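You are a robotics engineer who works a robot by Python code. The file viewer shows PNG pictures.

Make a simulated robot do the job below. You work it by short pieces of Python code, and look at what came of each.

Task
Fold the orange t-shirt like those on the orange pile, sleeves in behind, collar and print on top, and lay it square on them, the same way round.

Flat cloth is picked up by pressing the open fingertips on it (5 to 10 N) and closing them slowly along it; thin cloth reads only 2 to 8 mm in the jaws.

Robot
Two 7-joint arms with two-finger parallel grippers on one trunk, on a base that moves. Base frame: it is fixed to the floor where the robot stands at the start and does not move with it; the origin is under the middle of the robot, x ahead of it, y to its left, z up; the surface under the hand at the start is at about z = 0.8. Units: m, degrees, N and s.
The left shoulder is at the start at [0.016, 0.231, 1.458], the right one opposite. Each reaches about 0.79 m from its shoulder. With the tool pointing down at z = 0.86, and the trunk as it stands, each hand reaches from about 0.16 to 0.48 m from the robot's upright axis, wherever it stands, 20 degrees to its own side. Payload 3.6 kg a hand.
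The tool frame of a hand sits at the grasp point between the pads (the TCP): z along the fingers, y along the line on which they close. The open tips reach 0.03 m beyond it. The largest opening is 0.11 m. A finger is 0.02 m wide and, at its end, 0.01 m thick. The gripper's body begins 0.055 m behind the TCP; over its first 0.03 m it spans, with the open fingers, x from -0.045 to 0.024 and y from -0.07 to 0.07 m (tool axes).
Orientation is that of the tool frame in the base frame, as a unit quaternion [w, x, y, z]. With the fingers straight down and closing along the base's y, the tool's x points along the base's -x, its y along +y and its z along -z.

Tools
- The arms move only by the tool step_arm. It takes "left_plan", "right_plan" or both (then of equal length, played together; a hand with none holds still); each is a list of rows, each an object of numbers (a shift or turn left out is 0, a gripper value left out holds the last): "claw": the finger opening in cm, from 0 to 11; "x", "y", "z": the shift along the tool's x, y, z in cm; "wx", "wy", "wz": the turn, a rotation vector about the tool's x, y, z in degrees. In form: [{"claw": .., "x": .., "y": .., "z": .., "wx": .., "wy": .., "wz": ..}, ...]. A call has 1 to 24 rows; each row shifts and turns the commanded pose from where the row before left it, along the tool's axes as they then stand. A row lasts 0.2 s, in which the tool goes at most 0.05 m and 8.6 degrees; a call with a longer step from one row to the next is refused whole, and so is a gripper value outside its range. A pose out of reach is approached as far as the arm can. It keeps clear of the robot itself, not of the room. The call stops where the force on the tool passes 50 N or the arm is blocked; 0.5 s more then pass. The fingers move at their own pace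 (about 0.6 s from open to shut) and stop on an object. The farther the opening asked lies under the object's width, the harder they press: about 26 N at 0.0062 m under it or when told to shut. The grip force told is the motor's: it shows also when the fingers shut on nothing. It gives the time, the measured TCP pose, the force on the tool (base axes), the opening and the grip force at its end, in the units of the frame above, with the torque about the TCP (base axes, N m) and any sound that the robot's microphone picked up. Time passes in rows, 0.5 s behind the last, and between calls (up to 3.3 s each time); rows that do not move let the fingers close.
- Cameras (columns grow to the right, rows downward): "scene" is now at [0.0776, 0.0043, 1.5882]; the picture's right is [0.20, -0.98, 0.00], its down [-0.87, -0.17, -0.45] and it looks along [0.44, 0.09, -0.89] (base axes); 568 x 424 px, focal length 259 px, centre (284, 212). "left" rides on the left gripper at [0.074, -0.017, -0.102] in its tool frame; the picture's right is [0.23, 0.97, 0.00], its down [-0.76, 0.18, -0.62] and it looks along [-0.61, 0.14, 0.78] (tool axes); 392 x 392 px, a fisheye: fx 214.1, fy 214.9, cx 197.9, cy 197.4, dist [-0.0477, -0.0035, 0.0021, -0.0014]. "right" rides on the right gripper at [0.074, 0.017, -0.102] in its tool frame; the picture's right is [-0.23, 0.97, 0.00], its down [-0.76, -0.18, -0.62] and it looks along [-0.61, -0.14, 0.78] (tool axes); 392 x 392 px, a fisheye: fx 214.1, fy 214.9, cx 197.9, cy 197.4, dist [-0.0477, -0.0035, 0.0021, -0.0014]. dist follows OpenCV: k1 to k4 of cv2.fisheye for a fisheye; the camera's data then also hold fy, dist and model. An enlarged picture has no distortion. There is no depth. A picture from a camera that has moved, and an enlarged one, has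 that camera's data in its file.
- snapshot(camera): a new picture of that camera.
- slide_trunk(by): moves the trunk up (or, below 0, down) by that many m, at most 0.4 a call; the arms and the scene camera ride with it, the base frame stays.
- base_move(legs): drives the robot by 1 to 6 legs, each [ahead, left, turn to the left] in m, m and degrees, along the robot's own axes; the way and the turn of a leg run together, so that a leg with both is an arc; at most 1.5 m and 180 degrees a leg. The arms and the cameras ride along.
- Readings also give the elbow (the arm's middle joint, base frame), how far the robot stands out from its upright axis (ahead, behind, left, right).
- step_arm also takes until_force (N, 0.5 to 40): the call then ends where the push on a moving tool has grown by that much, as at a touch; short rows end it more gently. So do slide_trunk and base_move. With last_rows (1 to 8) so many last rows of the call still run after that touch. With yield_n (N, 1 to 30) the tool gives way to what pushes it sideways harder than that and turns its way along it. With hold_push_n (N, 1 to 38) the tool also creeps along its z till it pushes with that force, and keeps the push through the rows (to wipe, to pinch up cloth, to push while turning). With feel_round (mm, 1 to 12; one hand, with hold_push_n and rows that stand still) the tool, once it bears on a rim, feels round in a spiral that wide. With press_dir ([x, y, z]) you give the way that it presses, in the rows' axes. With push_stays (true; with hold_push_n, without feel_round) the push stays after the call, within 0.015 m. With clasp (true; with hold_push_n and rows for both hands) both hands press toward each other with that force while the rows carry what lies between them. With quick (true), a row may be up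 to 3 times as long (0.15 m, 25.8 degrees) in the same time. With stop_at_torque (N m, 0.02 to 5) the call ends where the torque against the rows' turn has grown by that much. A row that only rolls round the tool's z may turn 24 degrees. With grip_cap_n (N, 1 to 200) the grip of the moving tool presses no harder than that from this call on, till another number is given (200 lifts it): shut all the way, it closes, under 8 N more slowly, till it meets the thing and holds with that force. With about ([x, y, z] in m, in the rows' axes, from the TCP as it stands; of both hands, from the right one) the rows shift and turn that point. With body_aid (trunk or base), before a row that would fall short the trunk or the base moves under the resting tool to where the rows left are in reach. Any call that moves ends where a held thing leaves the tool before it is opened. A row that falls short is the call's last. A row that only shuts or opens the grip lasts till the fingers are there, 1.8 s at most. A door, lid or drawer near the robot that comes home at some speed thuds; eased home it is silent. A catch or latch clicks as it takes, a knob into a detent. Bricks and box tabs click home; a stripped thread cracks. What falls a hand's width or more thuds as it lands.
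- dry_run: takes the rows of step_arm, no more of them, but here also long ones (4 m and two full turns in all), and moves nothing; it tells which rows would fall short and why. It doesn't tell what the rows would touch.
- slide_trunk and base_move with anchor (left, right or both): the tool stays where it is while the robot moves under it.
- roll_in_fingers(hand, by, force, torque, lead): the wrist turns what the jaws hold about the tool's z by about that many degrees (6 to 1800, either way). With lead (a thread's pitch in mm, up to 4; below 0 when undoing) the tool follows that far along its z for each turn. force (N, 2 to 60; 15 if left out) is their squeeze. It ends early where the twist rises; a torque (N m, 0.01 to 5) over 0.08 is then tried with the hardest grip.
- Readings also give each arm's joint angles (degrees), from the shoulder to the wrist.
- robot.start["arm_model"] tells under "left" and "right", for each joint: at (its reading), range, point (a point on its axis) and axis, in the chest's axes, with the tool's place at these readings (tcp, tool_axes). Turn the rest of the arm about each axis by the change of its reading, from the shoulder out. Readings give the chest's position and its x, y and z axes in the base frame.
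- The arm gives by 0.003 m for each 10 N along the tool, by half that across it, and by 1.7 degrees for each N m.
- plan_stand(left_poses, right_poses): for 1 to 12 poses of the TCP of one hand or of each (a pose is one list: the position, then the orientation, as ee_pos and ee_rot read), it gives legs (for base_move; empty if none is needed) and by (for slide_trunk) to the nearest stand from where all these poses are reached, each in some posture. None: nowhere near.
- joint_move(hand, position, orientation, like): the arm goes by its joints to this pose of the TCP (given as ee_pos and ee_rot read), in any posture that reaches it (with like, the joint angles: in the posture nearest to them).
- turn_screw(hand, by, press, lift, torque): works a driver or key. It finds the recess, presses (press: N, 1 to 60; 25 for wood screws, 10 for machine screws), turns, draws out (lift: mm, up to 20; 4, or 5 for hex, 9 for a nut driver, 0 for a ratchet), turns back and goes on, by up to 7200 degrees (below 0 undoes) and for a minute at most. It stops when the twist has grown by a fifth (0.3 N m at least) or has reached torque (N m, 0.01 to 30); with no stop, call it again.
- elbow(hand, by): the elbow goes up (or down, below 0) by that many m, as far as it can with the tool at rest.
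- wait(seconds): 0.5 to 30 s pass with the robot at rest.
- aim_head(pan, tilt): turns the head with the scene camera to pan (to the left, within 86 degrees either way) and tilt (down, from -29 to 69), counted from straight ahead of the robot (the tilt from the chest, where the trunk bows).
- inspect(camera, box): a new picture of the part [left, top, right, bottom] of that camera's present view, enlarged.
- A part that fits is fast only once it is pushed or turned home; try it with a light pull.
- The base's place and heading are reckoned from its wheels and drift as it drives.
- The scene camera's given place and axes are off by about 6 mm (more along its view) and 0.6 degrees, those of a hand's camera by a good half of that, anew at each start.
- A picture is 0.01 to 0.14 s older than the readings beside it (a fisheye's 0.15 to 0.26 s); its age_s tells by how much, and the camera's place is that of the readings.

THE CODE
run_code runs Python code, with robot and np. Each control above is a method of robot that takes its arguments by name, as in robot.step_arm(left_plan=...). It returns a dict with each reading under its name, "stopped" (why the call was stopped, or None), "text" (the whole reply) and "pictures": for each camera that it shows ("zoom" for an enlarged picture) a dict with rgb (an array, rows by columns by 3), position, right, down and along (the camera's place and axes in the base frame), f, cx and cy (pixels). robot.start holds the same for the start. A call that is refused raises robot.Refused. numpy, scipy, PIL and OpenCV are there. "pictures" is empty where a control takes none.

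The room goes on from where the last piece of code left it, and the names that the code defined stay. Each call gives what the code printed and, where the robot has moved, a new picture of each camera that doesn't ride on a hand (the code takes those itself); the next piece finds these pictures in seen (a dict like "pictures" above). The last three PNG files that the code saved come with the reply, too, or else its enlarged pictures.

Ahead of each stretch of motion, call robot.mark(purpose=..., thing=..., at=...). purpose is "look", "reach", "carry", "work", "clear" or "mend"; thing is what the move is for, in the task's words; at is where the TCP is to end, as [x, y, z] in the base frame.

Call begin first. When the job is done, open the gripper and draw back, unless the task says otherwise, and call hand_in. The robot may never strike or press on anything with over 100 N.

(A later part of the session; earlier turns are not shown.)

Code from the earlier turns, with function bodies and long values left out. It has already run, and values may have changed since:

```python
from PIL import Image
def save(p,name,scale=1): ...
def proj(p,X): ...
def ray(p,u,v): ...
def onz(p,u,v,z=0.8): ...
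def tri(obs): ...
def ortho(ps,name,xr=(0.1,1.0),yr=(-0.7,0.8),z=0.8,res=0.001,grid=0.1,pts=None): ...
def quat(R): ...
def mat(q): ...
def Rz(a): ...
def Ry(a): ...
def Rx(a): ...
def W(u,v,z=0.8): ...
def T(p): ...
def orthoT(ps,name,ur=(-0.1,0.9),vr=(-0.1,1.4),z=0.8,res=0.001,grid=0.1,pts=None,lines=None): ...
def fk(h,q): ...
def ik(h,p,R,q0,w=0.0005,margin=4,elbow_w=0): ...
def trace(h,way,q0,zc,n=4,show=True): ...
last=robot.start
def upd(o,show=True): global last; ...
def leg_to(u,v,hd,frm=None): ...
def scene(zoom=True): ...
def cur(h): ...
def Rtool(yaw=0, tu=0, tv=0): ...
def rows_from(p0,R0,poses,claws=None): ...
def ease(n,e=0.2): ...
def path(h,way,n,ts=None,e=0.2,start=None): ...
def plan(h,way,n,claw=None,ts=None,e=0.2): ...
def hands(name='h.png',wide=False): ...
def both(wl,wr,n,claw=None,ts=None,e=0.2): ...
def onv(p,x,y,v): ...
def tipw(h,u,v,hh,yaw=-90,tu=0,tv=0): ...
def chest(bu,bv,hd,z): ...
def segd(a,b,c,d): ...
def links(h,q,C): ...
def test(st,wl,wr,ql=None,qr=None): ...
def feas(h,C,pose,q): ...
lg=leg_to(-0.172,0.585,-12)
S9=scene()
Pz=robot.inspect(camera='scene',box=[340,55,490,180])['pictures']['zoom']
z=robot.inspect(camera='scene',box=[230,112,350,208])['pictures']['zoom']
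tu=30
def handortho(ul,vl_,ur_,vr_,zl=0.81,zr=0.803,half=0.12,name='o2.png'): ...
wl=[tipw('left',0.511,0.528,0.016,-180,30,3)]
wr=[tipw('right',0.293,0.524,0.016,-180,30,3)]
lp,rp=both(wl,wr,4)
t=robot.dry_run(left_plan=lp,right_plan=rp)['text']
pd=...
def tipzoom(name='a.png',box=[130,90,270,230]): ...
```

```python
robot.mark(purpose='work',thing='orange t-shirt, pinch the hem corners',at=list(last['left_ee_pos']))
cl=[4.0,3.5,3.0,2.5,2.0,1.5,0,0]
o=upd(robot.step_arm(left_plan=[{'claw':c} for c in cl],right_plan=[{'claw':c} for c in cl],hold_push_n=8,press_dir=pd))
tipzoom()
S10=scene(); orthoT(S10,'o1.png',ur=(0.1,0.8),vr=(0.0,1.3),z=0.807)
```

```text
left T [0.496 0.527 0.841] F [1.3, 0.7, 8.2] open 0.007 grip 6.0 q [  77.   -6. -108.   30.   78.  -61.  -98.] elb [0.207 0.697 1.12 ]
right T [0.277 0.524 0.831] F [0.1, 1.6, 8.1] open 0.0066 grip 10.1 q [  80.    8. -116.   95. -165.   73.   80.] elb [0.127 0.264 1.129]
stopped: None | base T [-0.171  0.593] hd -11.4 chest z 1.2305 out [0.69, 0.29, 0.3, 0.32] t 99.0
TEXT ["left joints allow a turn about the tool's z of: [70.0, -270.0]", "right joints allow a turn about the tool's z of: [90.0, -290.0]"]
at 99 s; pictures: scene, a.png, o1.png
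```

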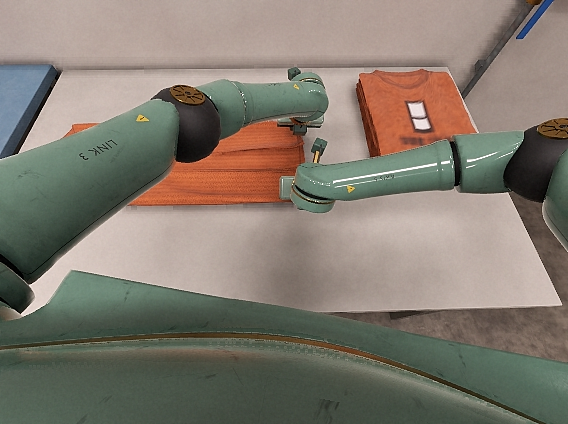

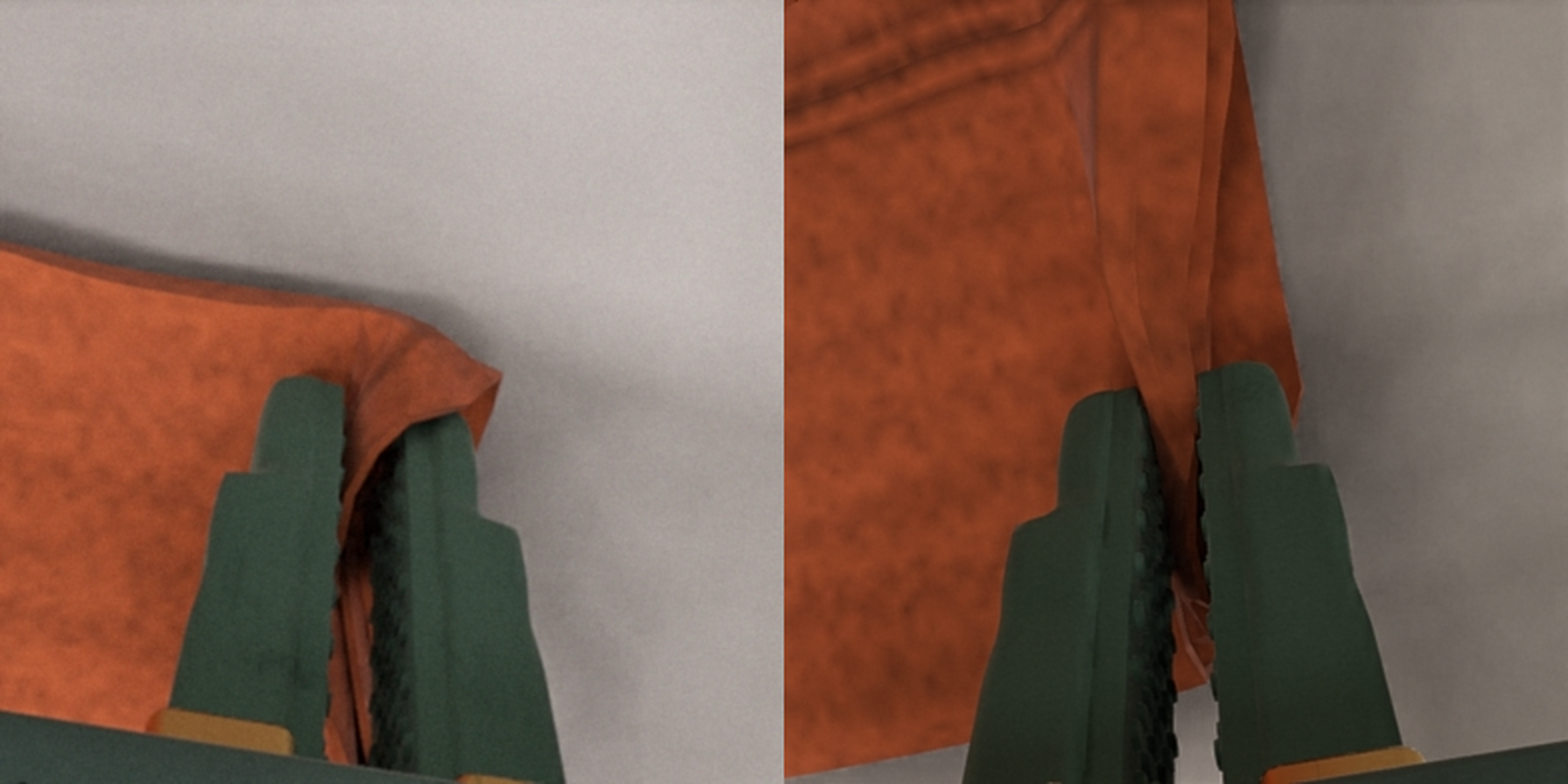

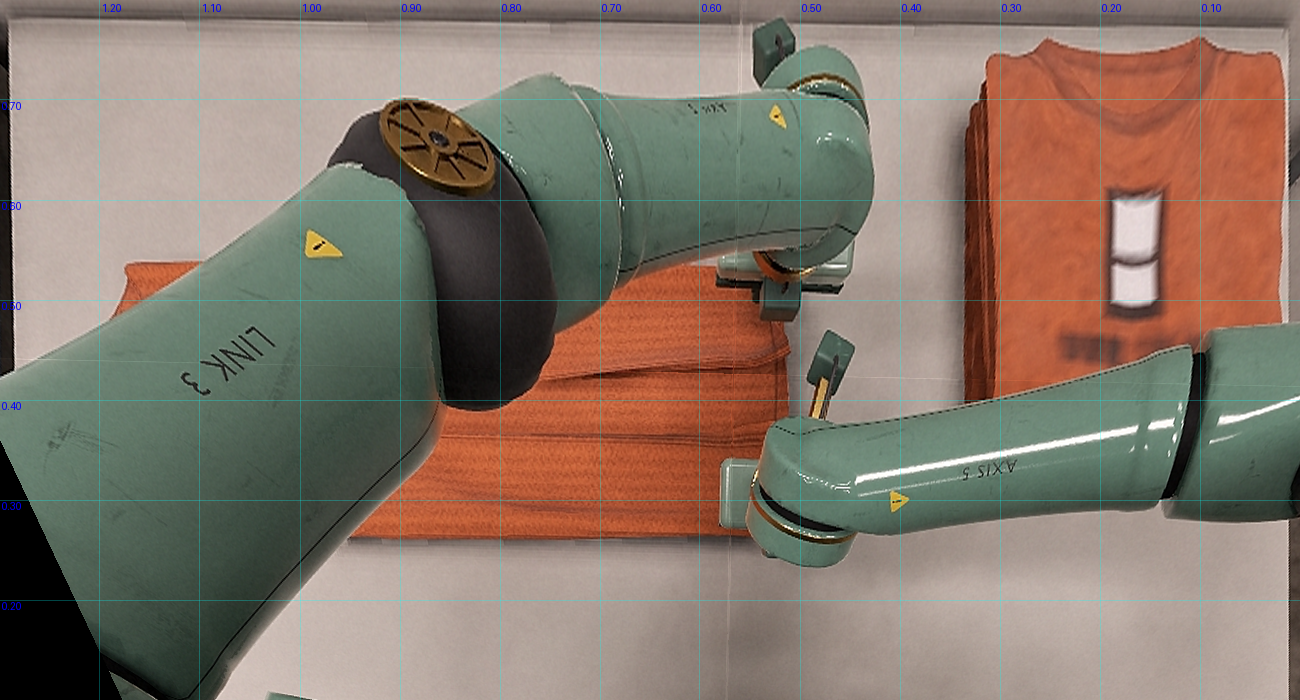

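```python
wl=[tipw('left',0.511,0.545,0.06,-180,30,3),tipw('left',0.511,0.60,0.16,-180,32,2),tipw('left',0.512,0.658,0.235,-180,34,0)]
wr=[tipw('right',0.292,0.542,0.06,-180,30,3),tipw('right',0.291,0.597,0.16,-180,32,2),tipw('right',0.291,0.655,0.235,-180,34,0)]
lp,rp=both(wl,wr,16,claw=0)
t=robot.dry_run(left_plan=lp,right_plan=rp)['text'];print(t)
if 'every row' in t:
    robot.mark(purpose='work',thing='orange t-shirt, fold the hem up to the collar',at=wl[-1][0].tolist())
    o=upd(robot.step_arm(left_plan=lp,right_plan=rp))
    hands(wide=True)
    z=robot.inspect(camera='scene',box=[60,20,360,245])['pictures']['zoom']; save(z,'b.png',2)
```

```text
left max step cm 2.0 deg 0.6
right max step cm 2.0 deg 0.6
every row is in reach
left T [0.497 0.66  1.063] F [-0.3, 0.1, 0.1] open 0.0031 grip 25.7 q [ 104.   33. -102.   86.   88.  -81.  -86.] elb [0.235 0.903 1.258]
right T [0.276 0.655 1.055] F [-0.1, 0.1, -0.4] open 0.0062 grip 9.1 q [ 109.  -12. -103.   93. -141.   92.   72.] elb [0.146 0.375 1.287]
stopped: None | base T [-0.171  0.593] hd -11.4 chest z 1.2307 out [0.66, 0.29, 0.46, 0.3] t 102.6
TEXT ["left joints allow a turn about the tool's z of: [80.0, -250.0]", "right joints allow a turn about the tool's z of: [110.0, -260.0]"]
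at 103 s; pictures: scene, h.png, b.png
```

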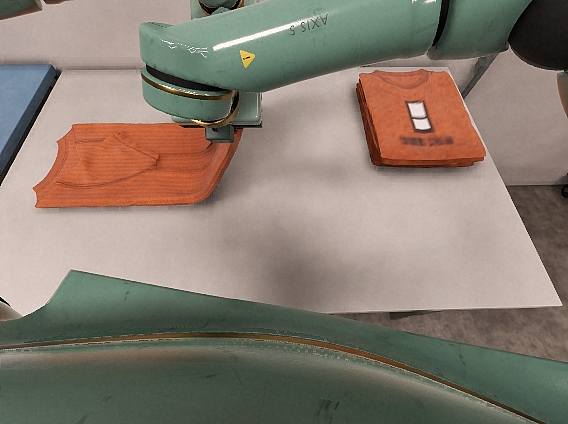

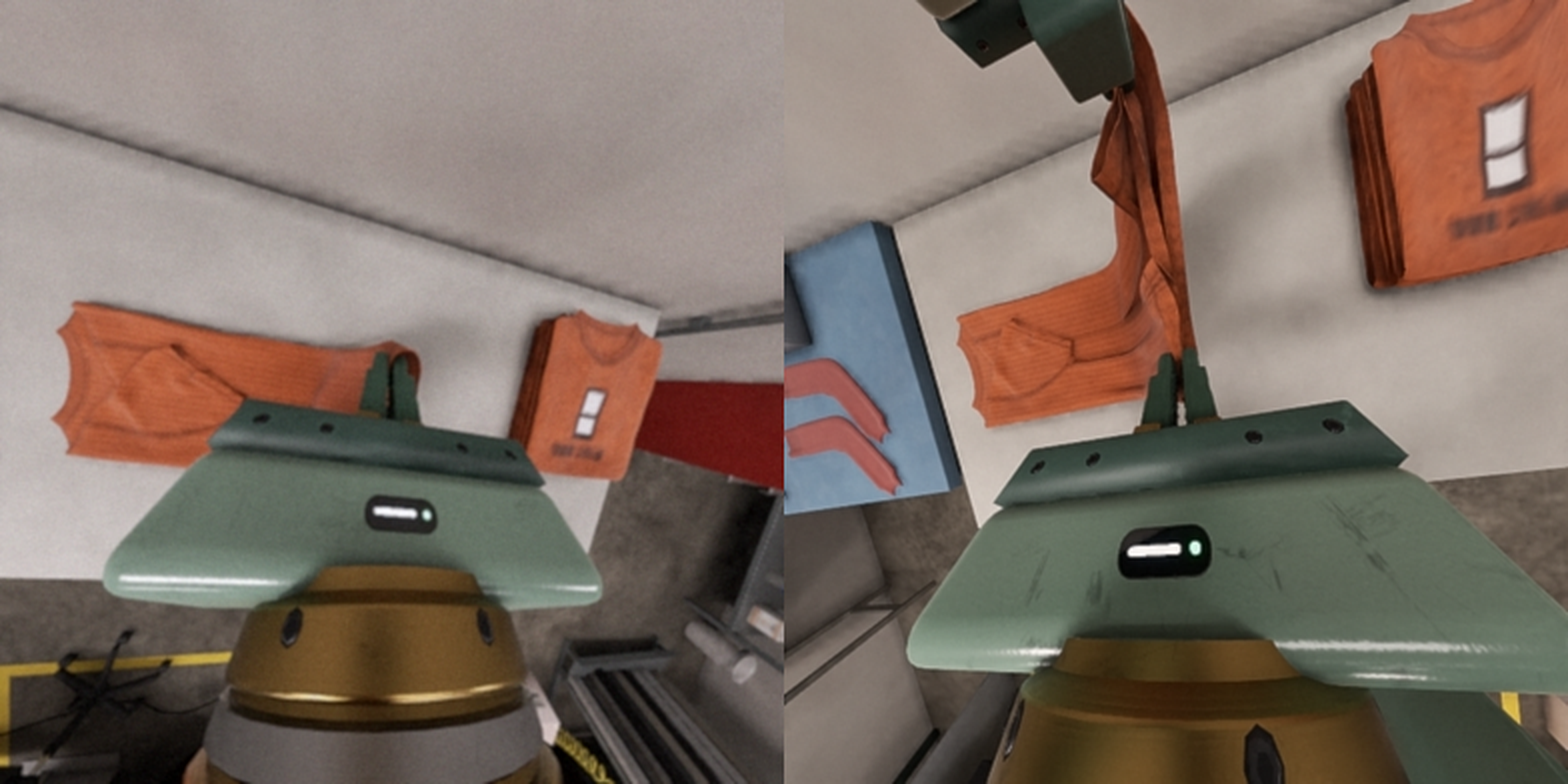

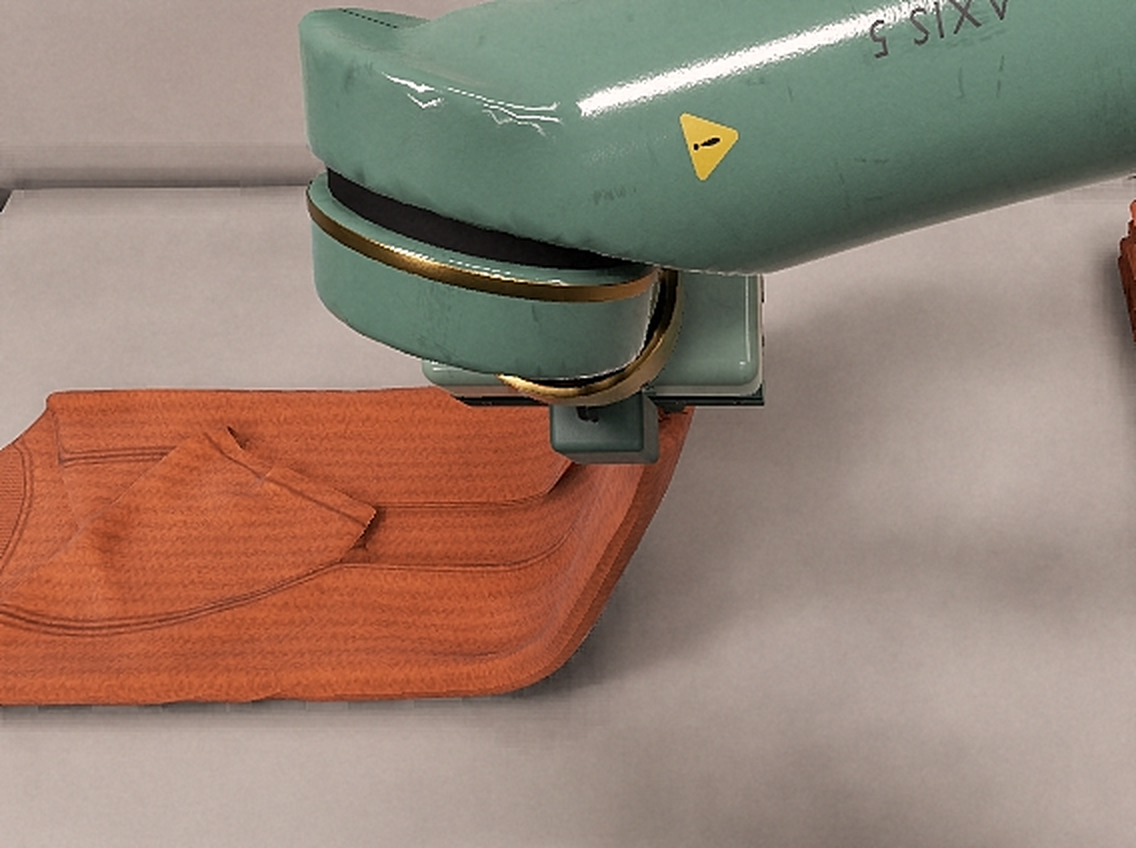

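```python
z=robot.inspect(camera='right',box=[100,0,280,180])['pictures']['zoom']; z2=robot.inspect(camera='left',box=[130,100,270,240])['pictures']['zoom']
Image.fromarray(np.hstack([z2['rgb'],z['rgb']])).resize((1568,784),Image.LANCZOS).save('a.png')
S11=scene(); orthoT(S11,'o1.png',ur=(0.1,0.8),vr=(0.0,1.3),z=0.807)
```

```text
at 103 s; pictures: a.png, o1.png
```

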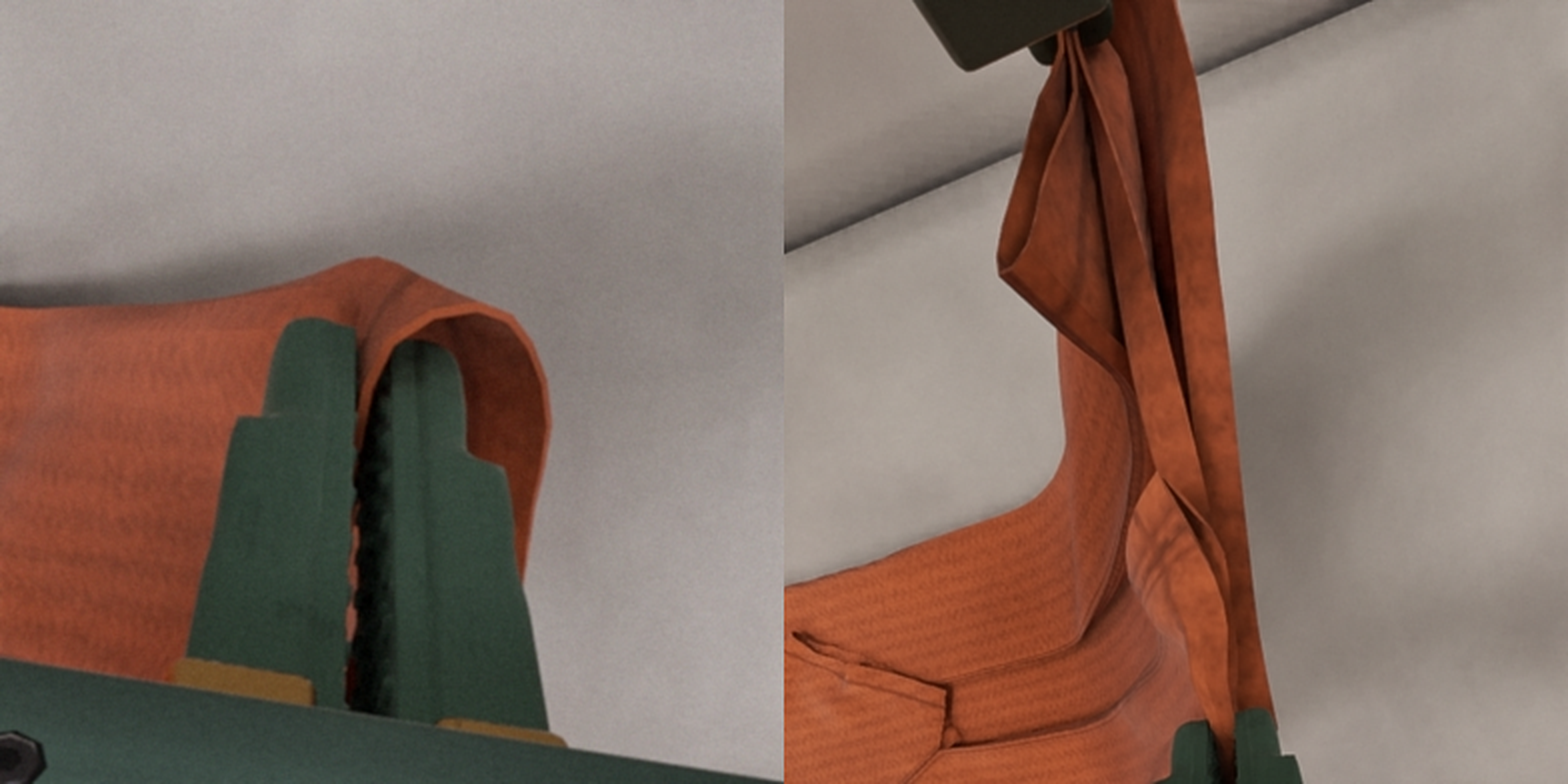

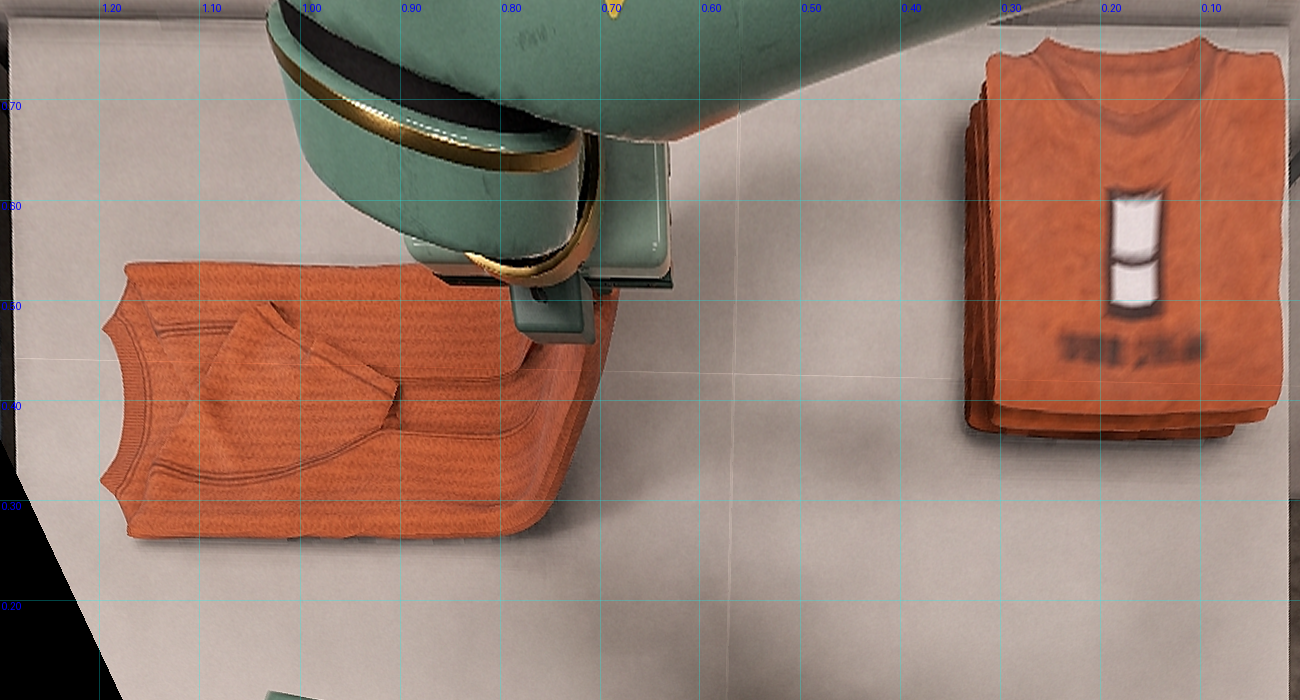

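```python
robot.mark(purpose='work',thing='orange t-shirt, fold the hem up to the collar',at=W(0.497,0.935,1.063).tolist())
lg=leg_to(-0.173,0.593+0.275,-11.4); print(lg)
o=upd(robot.base_move(legs=[lg]))
hands(wide=True)
S12=scene(); orthoT(S12,'o1.png',ur=(0.1,0.8),vr=(0.2,1.4),z=0.807)
```

```text
[-0.05628803965377324, 0.26918541930293727, 0.0]
left T [0.495 0.936 1.063] F [-0.3, 0.0, -0.2] open 0.0031 grip 25.9 q [ 104.   33. -102.   86.   88.  -81.  -86.] elb [0.234 1.178 1.258]
right T [0.275 0.93  1.055] F [-0.4, 0.4, 0.0] open 0.0062 grip 8.6 q [ 109.  -12. -103.   93. -141.   92.   72.] elb [0.145 0.65  1.287]
stopped: None | base T [-0.177  0.867] hd -11.2 chest z 1.2306 out [0.66, 0.32, 0.46, 0.3] t 105.8
at 106 s; pictures: scene, h.png, o1.png
```

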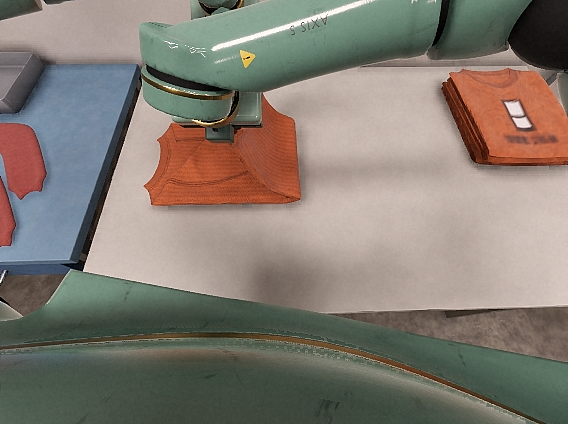

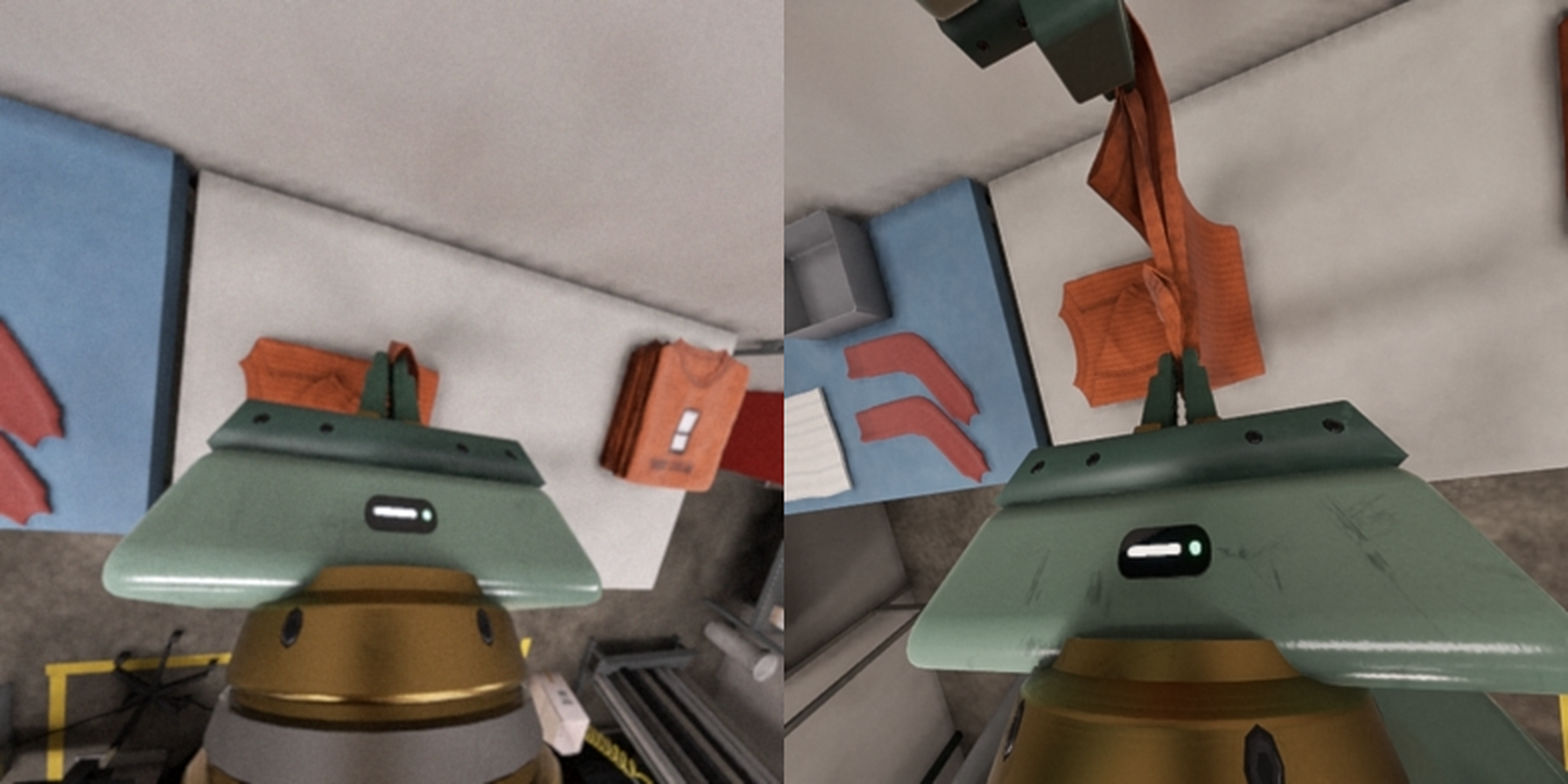

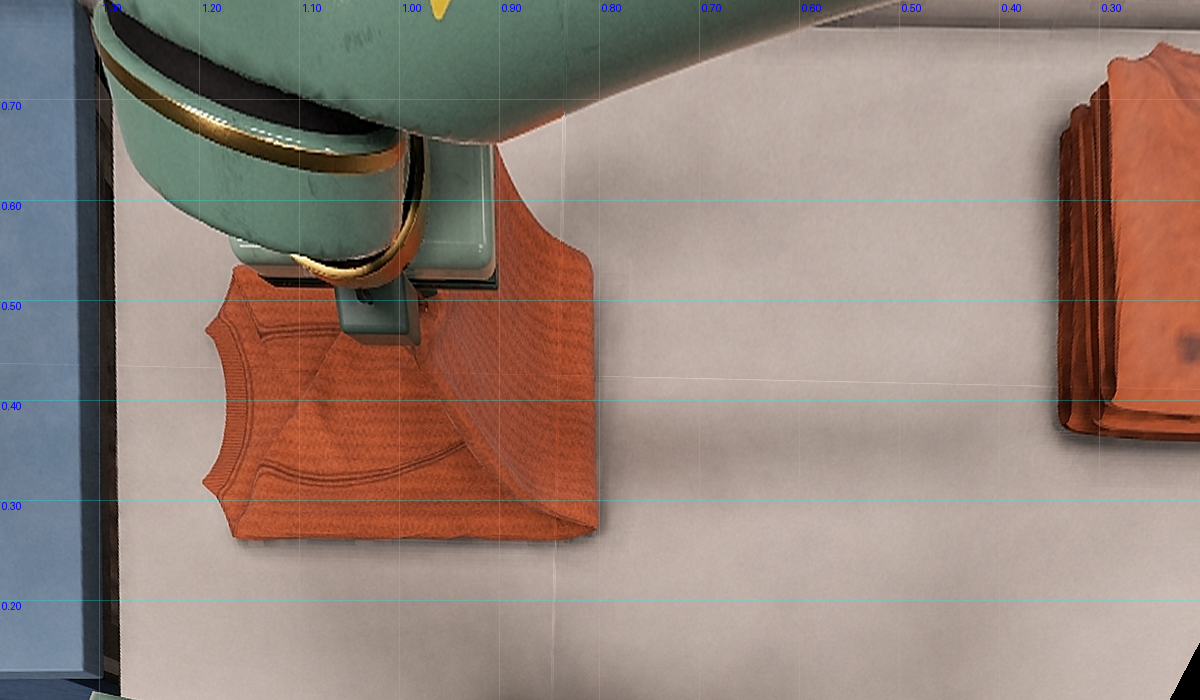

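```python
lg=leg_to(-0.177,1.06,-11.2); print(lg)
robot.mark(purpose='work',thing='orange t-shirt, fold the hem up to the collar',at=W(0.497,1.14,0.86).tolist())
o=upd(robot.base_move(legs=[lg],anchor='both'))
Lw,Rw=hands(wide=True)
S13=scene(); orthoT(S13,'o1.png',ur=(0.1,0.8),vr=(0.2,1.4),z=0.807)
orthoT([Lw],'/tmp/a.jpg',ur=(0.2,0.6),vr=(0.75,1.3),z=0.812,res=0.0007,grid=0.05)
orthoT([Rw],'/tmp/b.jpg',ur=(0.2,0.6),vr=(0.75,1.3),z=0.804,res=0.0007,grid=0.05)
Image.fromarray(np.hstack([np.array(Image.open('/tmp/a.jpg')),np.array(Image.open('/tmp/b.jpg'))])).save('o2.png')
for ve in (1.14,1.15):
    wl=[tipw('left',0.511,1.03,0.175,-180,33,0),tipw('left',0.511,ve-0.03,0.075,-180,31,0),tipw('left',0.511,ve,0.022,-180,30,0)]
    wr=[tipw('right',0.29,1.025,0.175,-180,33,0),tipw('right',0.29,ve-0.035,0.075,-180,31,0),tipw('right',0.29,ve-0.005,0.022,-180,30,0)]
    lp,rp=both(wl,wr,18,claw=0)
    print(ve,robot.dry_run(left_plan=lp,right_plan=rp)['text'])
```

```text
[-0.037929976610236116, 0.18941129907709556, 0.0]
left T [0.495 0.934 1.063] F [-0.1, -0.1, -0.2] open 0.0031 grip 26.1 q [ 99.  -3. -98.  48.  91. -84. -87.] elb [0.229 1.176 1.24 ]
right T [0.274 0.928 1.055] F [-0.3, 0.4, -0.1] open 0.0062 grip 9.1 q [ 111.   23. -108.  120. -144.   86.   69.] elb [0.106 0.657 1.294]
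stopped: None | base T [-0.173  1.055] hd -11.3 chest z 1.2307 out [0.7, 0.29, 0.3, 0.4] t 110.6
left max step cm 2.0 deg 0.3
right max step cm 2.0 deg 0.3
1.14 every row is in reach
left max step cm 2.1 deg 0.3
right max step cm 2.1 deg 0.3
1.15 every row is in reach
at 111 s; pictures: scene, h.png, o1.png, o2.png
```

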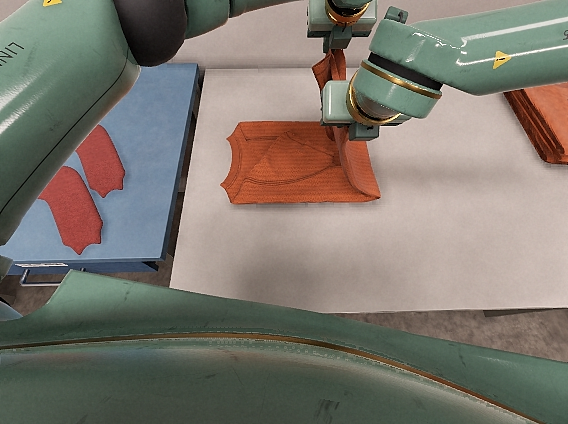

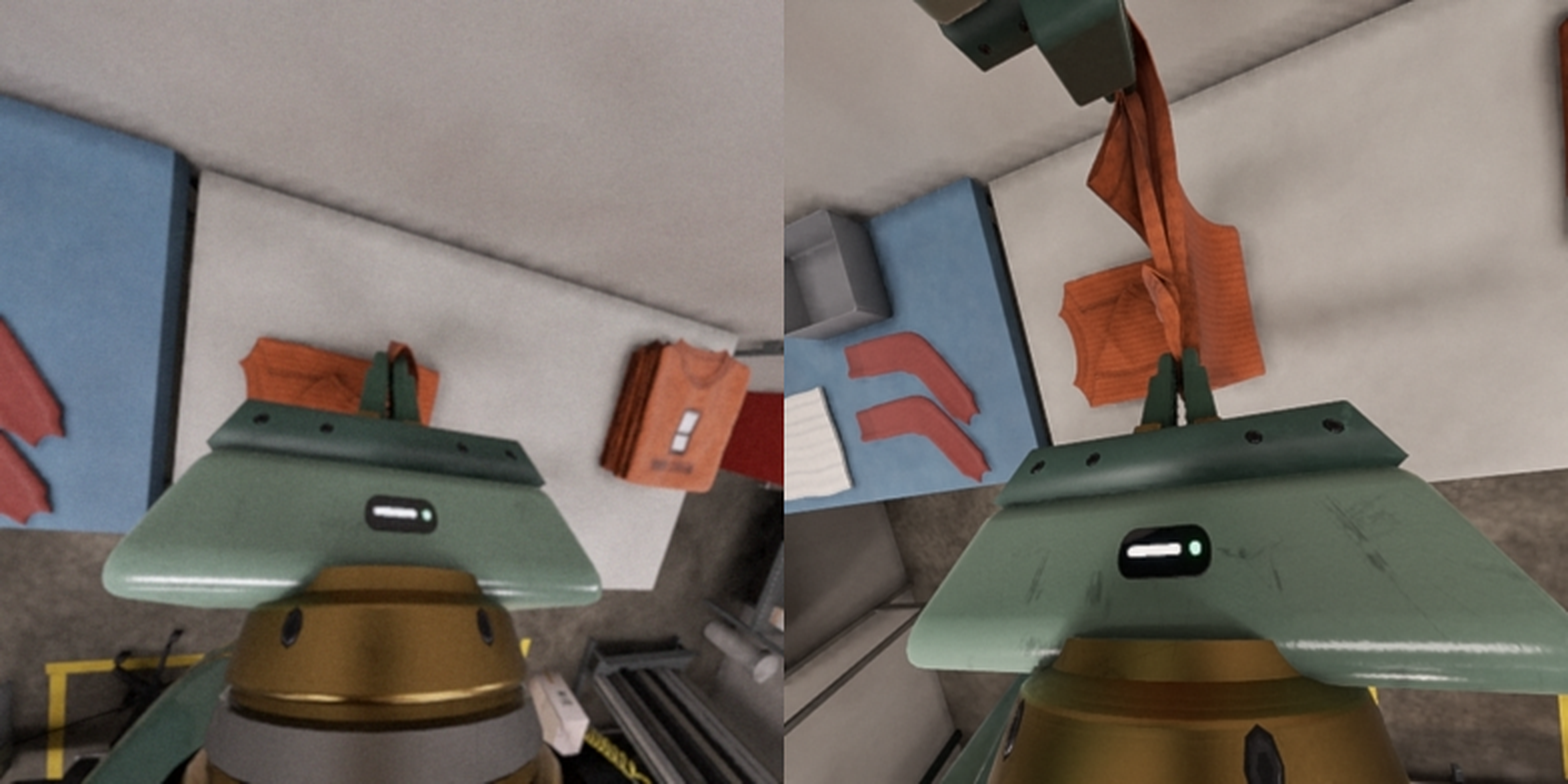

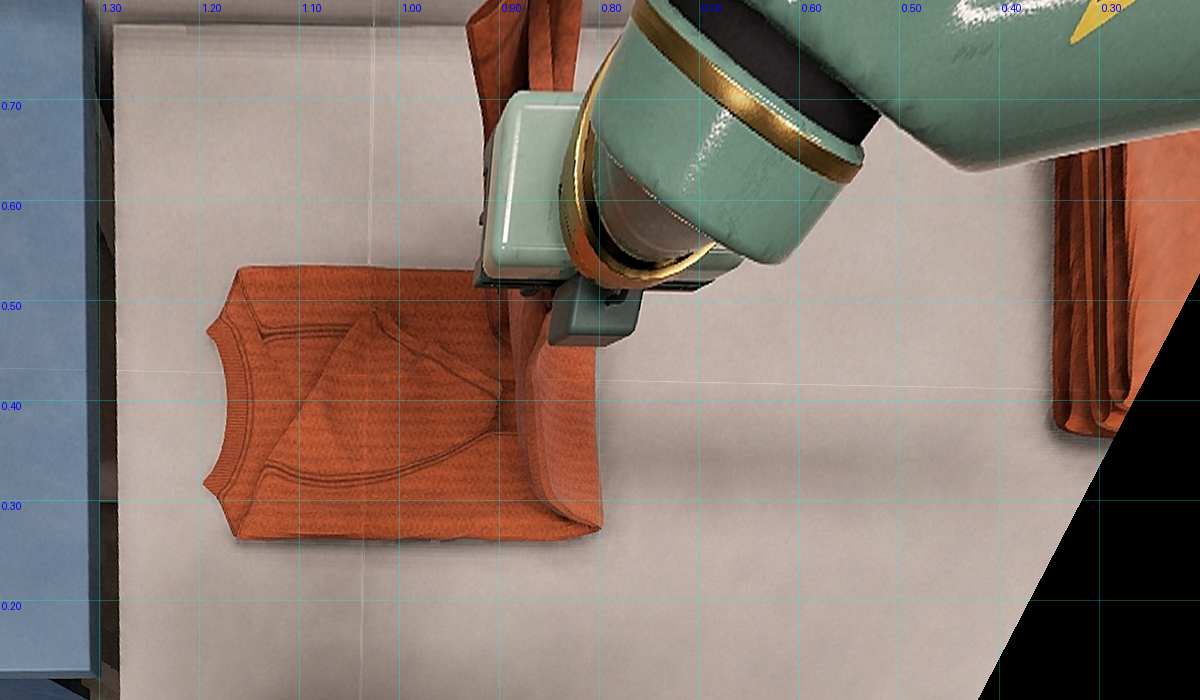

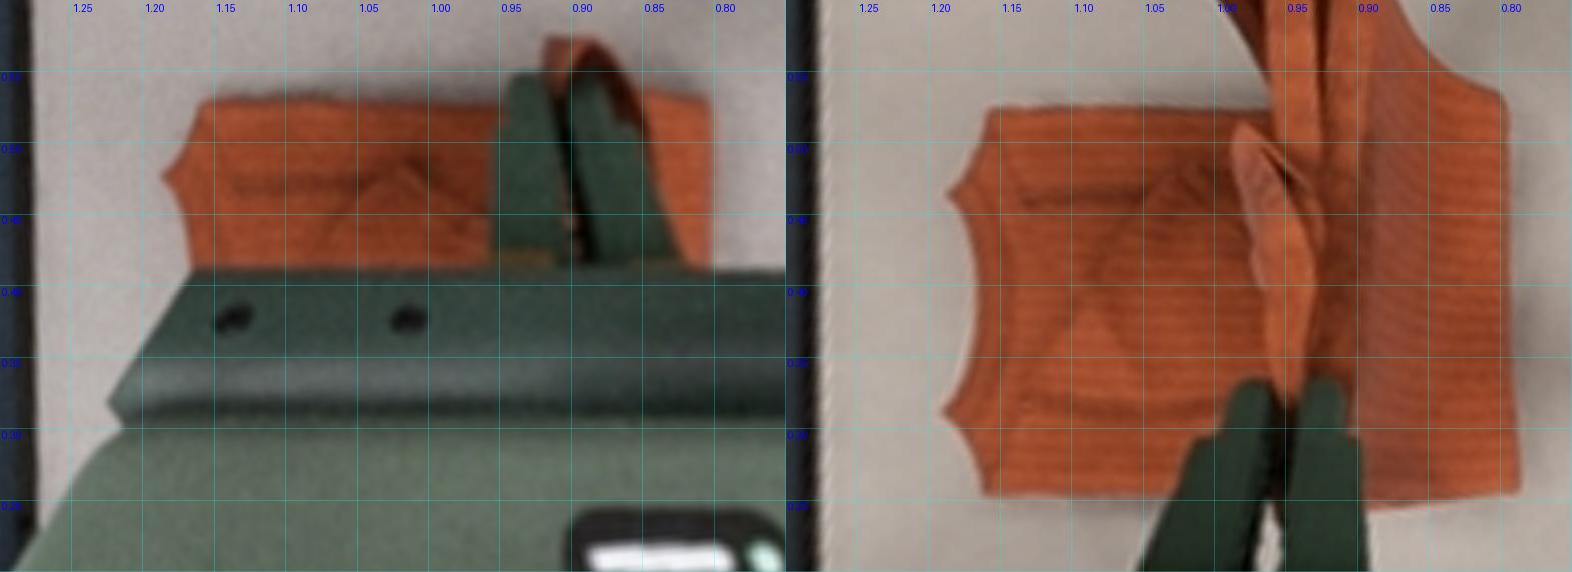

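```python
ve=1.137
wl=[tipw('left',0.509,1.03,0.17,-180,33,0),tipw('left',0.508,ve-0.032,0.075,-180,31,0),tipw('left',0.508,ve,0.024,-180,30,0)]
wr=[tipw('right',0.289,1.027,0.17,-180,33,0),tipw('right',0.288,ve-0.032,0.075,-180,31,0),tipw('right',0.288,ve,0.024,-180,30,0)]
lp,rp=both(wl,wr,18,claw=0)
o=upd(robot.step_arm(left_plan=lp,right_plan=rp))
Lw,Rw=hands()
S14=scene(); orthoT(S14,'o1.png',ur=(0.1,0.8),vr=(0.2,1.4),z=0.81)
l,r=handortho(0.50,1.137,0.28,1.137,zl=0.815,zr=0.807)
hands()
```

```text
left max step cm 2.0 deg 0.3
right max step cm 2.0 deg 0.3
left T [0.493 1.137 0.857] F [0.0, -0.3, 0.9] open 0.0031 grip 26.3 q [  82.   27. -106.   69.   69.  -61.  -90.] elb [0.232 1.338 1.147]
right T [0.273 1.138 0.849] F [-0.5, -0.1, 0.5] open 0.0062 grip 8.8 q [  82.  -21. -119.   72. -152.   78.   79.] elb [0.131 0.885 1.145]
stopped: None | base T [-0.173  1.055] hd -11.3 chest z 1.2312 out [0.66, 0.29, 0.43, 0.31] t 114.8
TEXT ["left joints allow a turn about the tool's z of: [90.0, -290.0]", "right joints allow a turn about the tool's z of: [100.0, -250.0]"]
at 115 s; pictures: scene, t.png, o2.png, h.png
```

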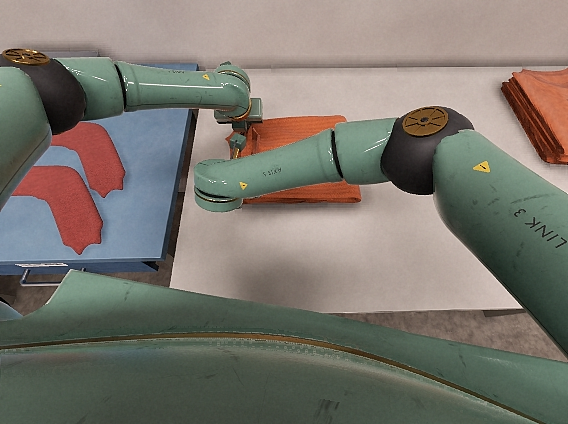

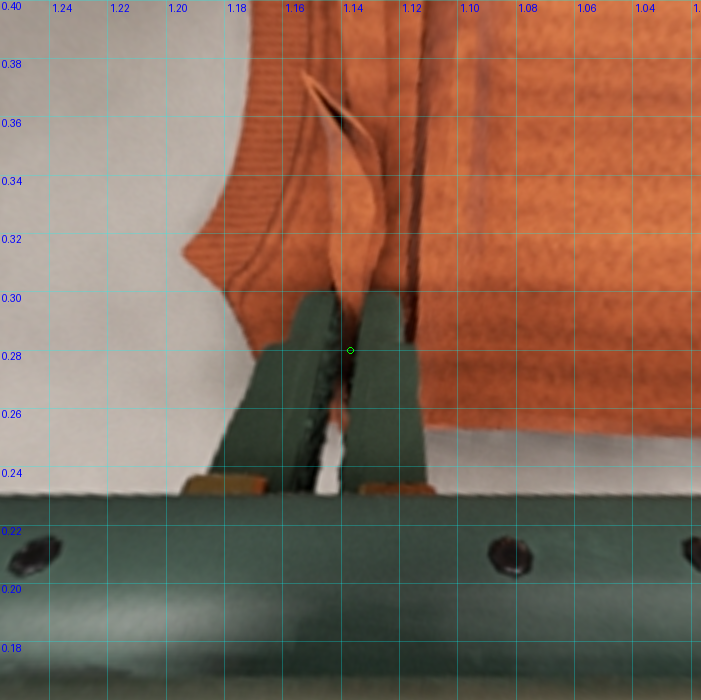

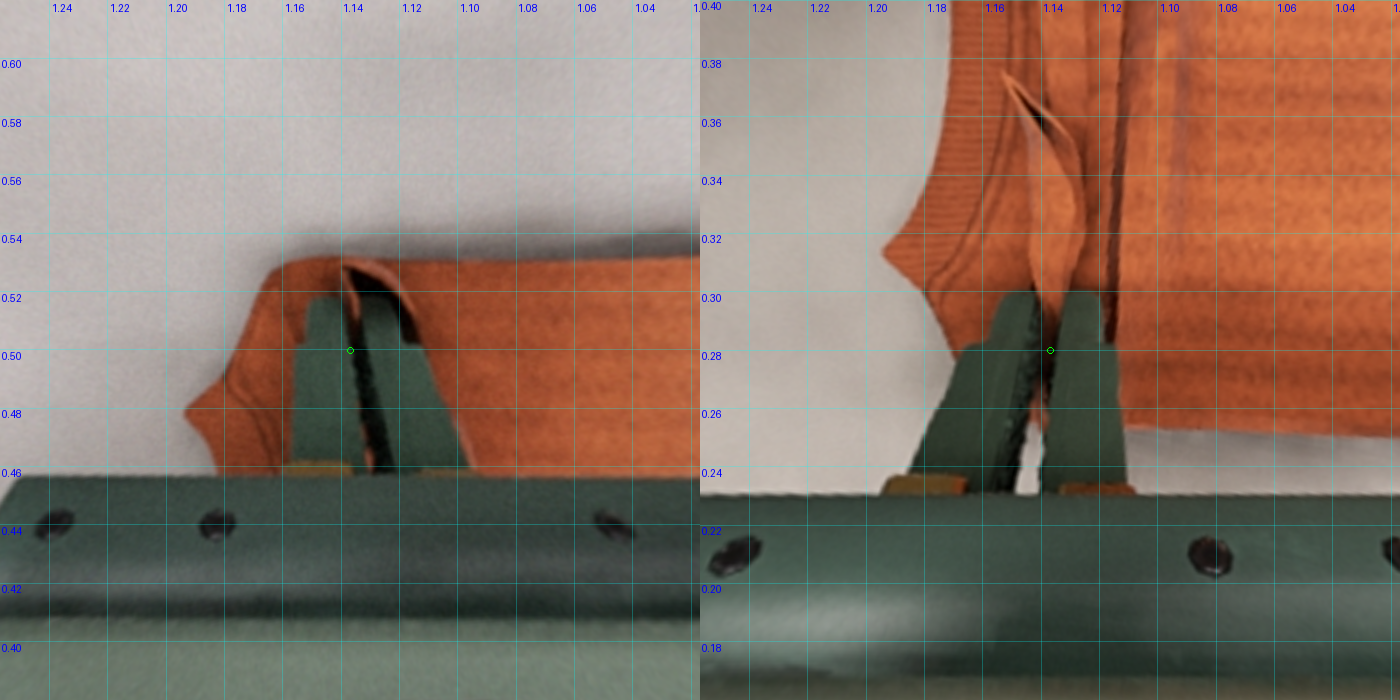

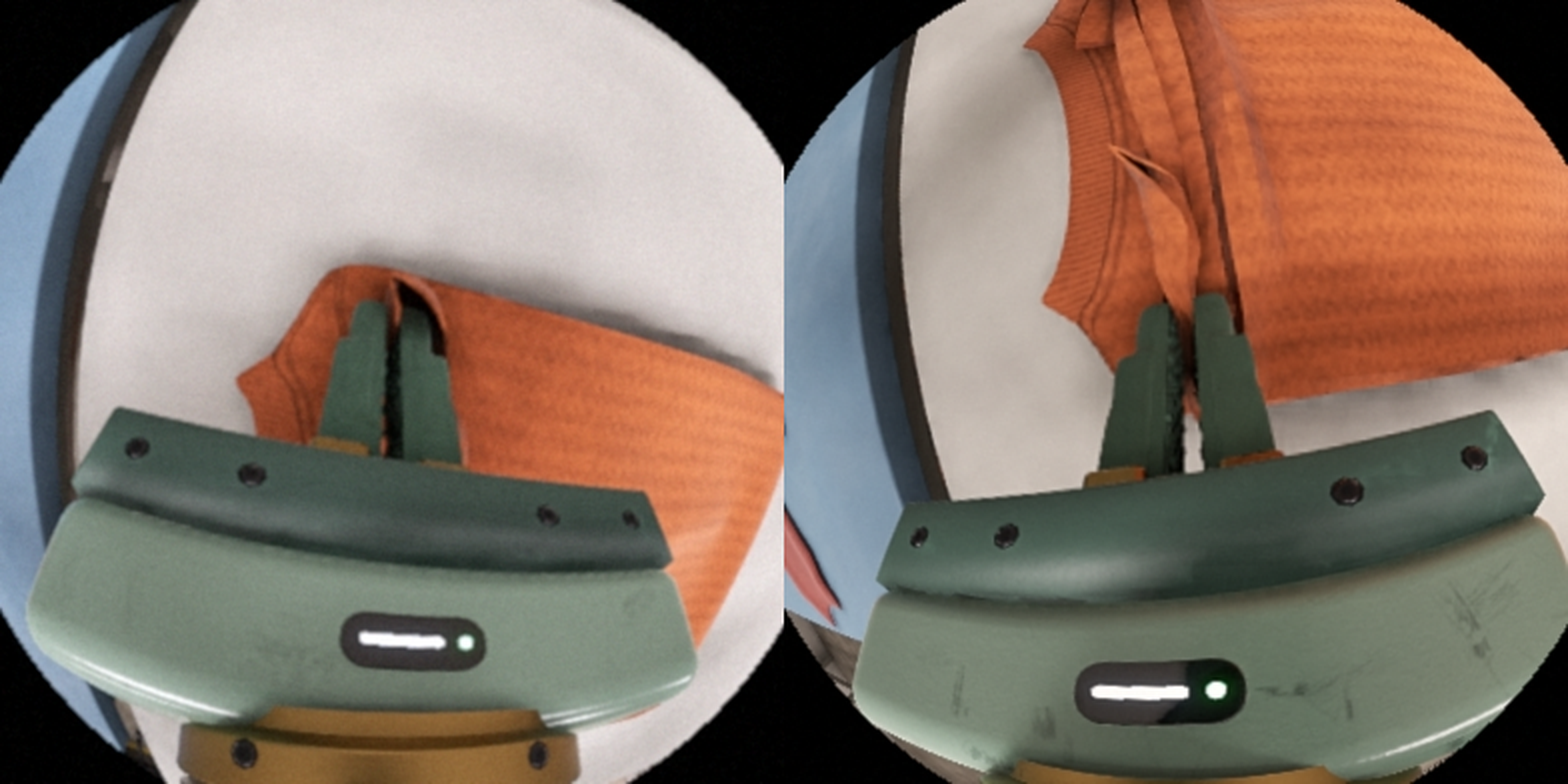

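```python
orthoT(S14,'o1.png',ur=(0.1,0.8),vr=(0.6,1.4),z=0.815,grid=0.05)
orthoT([Pz],'a.png',ur=(0.25,0.8),vr=(-0.05,0.45),z=0.847,res=0.0006,grid=0.05)
```

```text
at 115 s; pictures: o1.png, a.png
```

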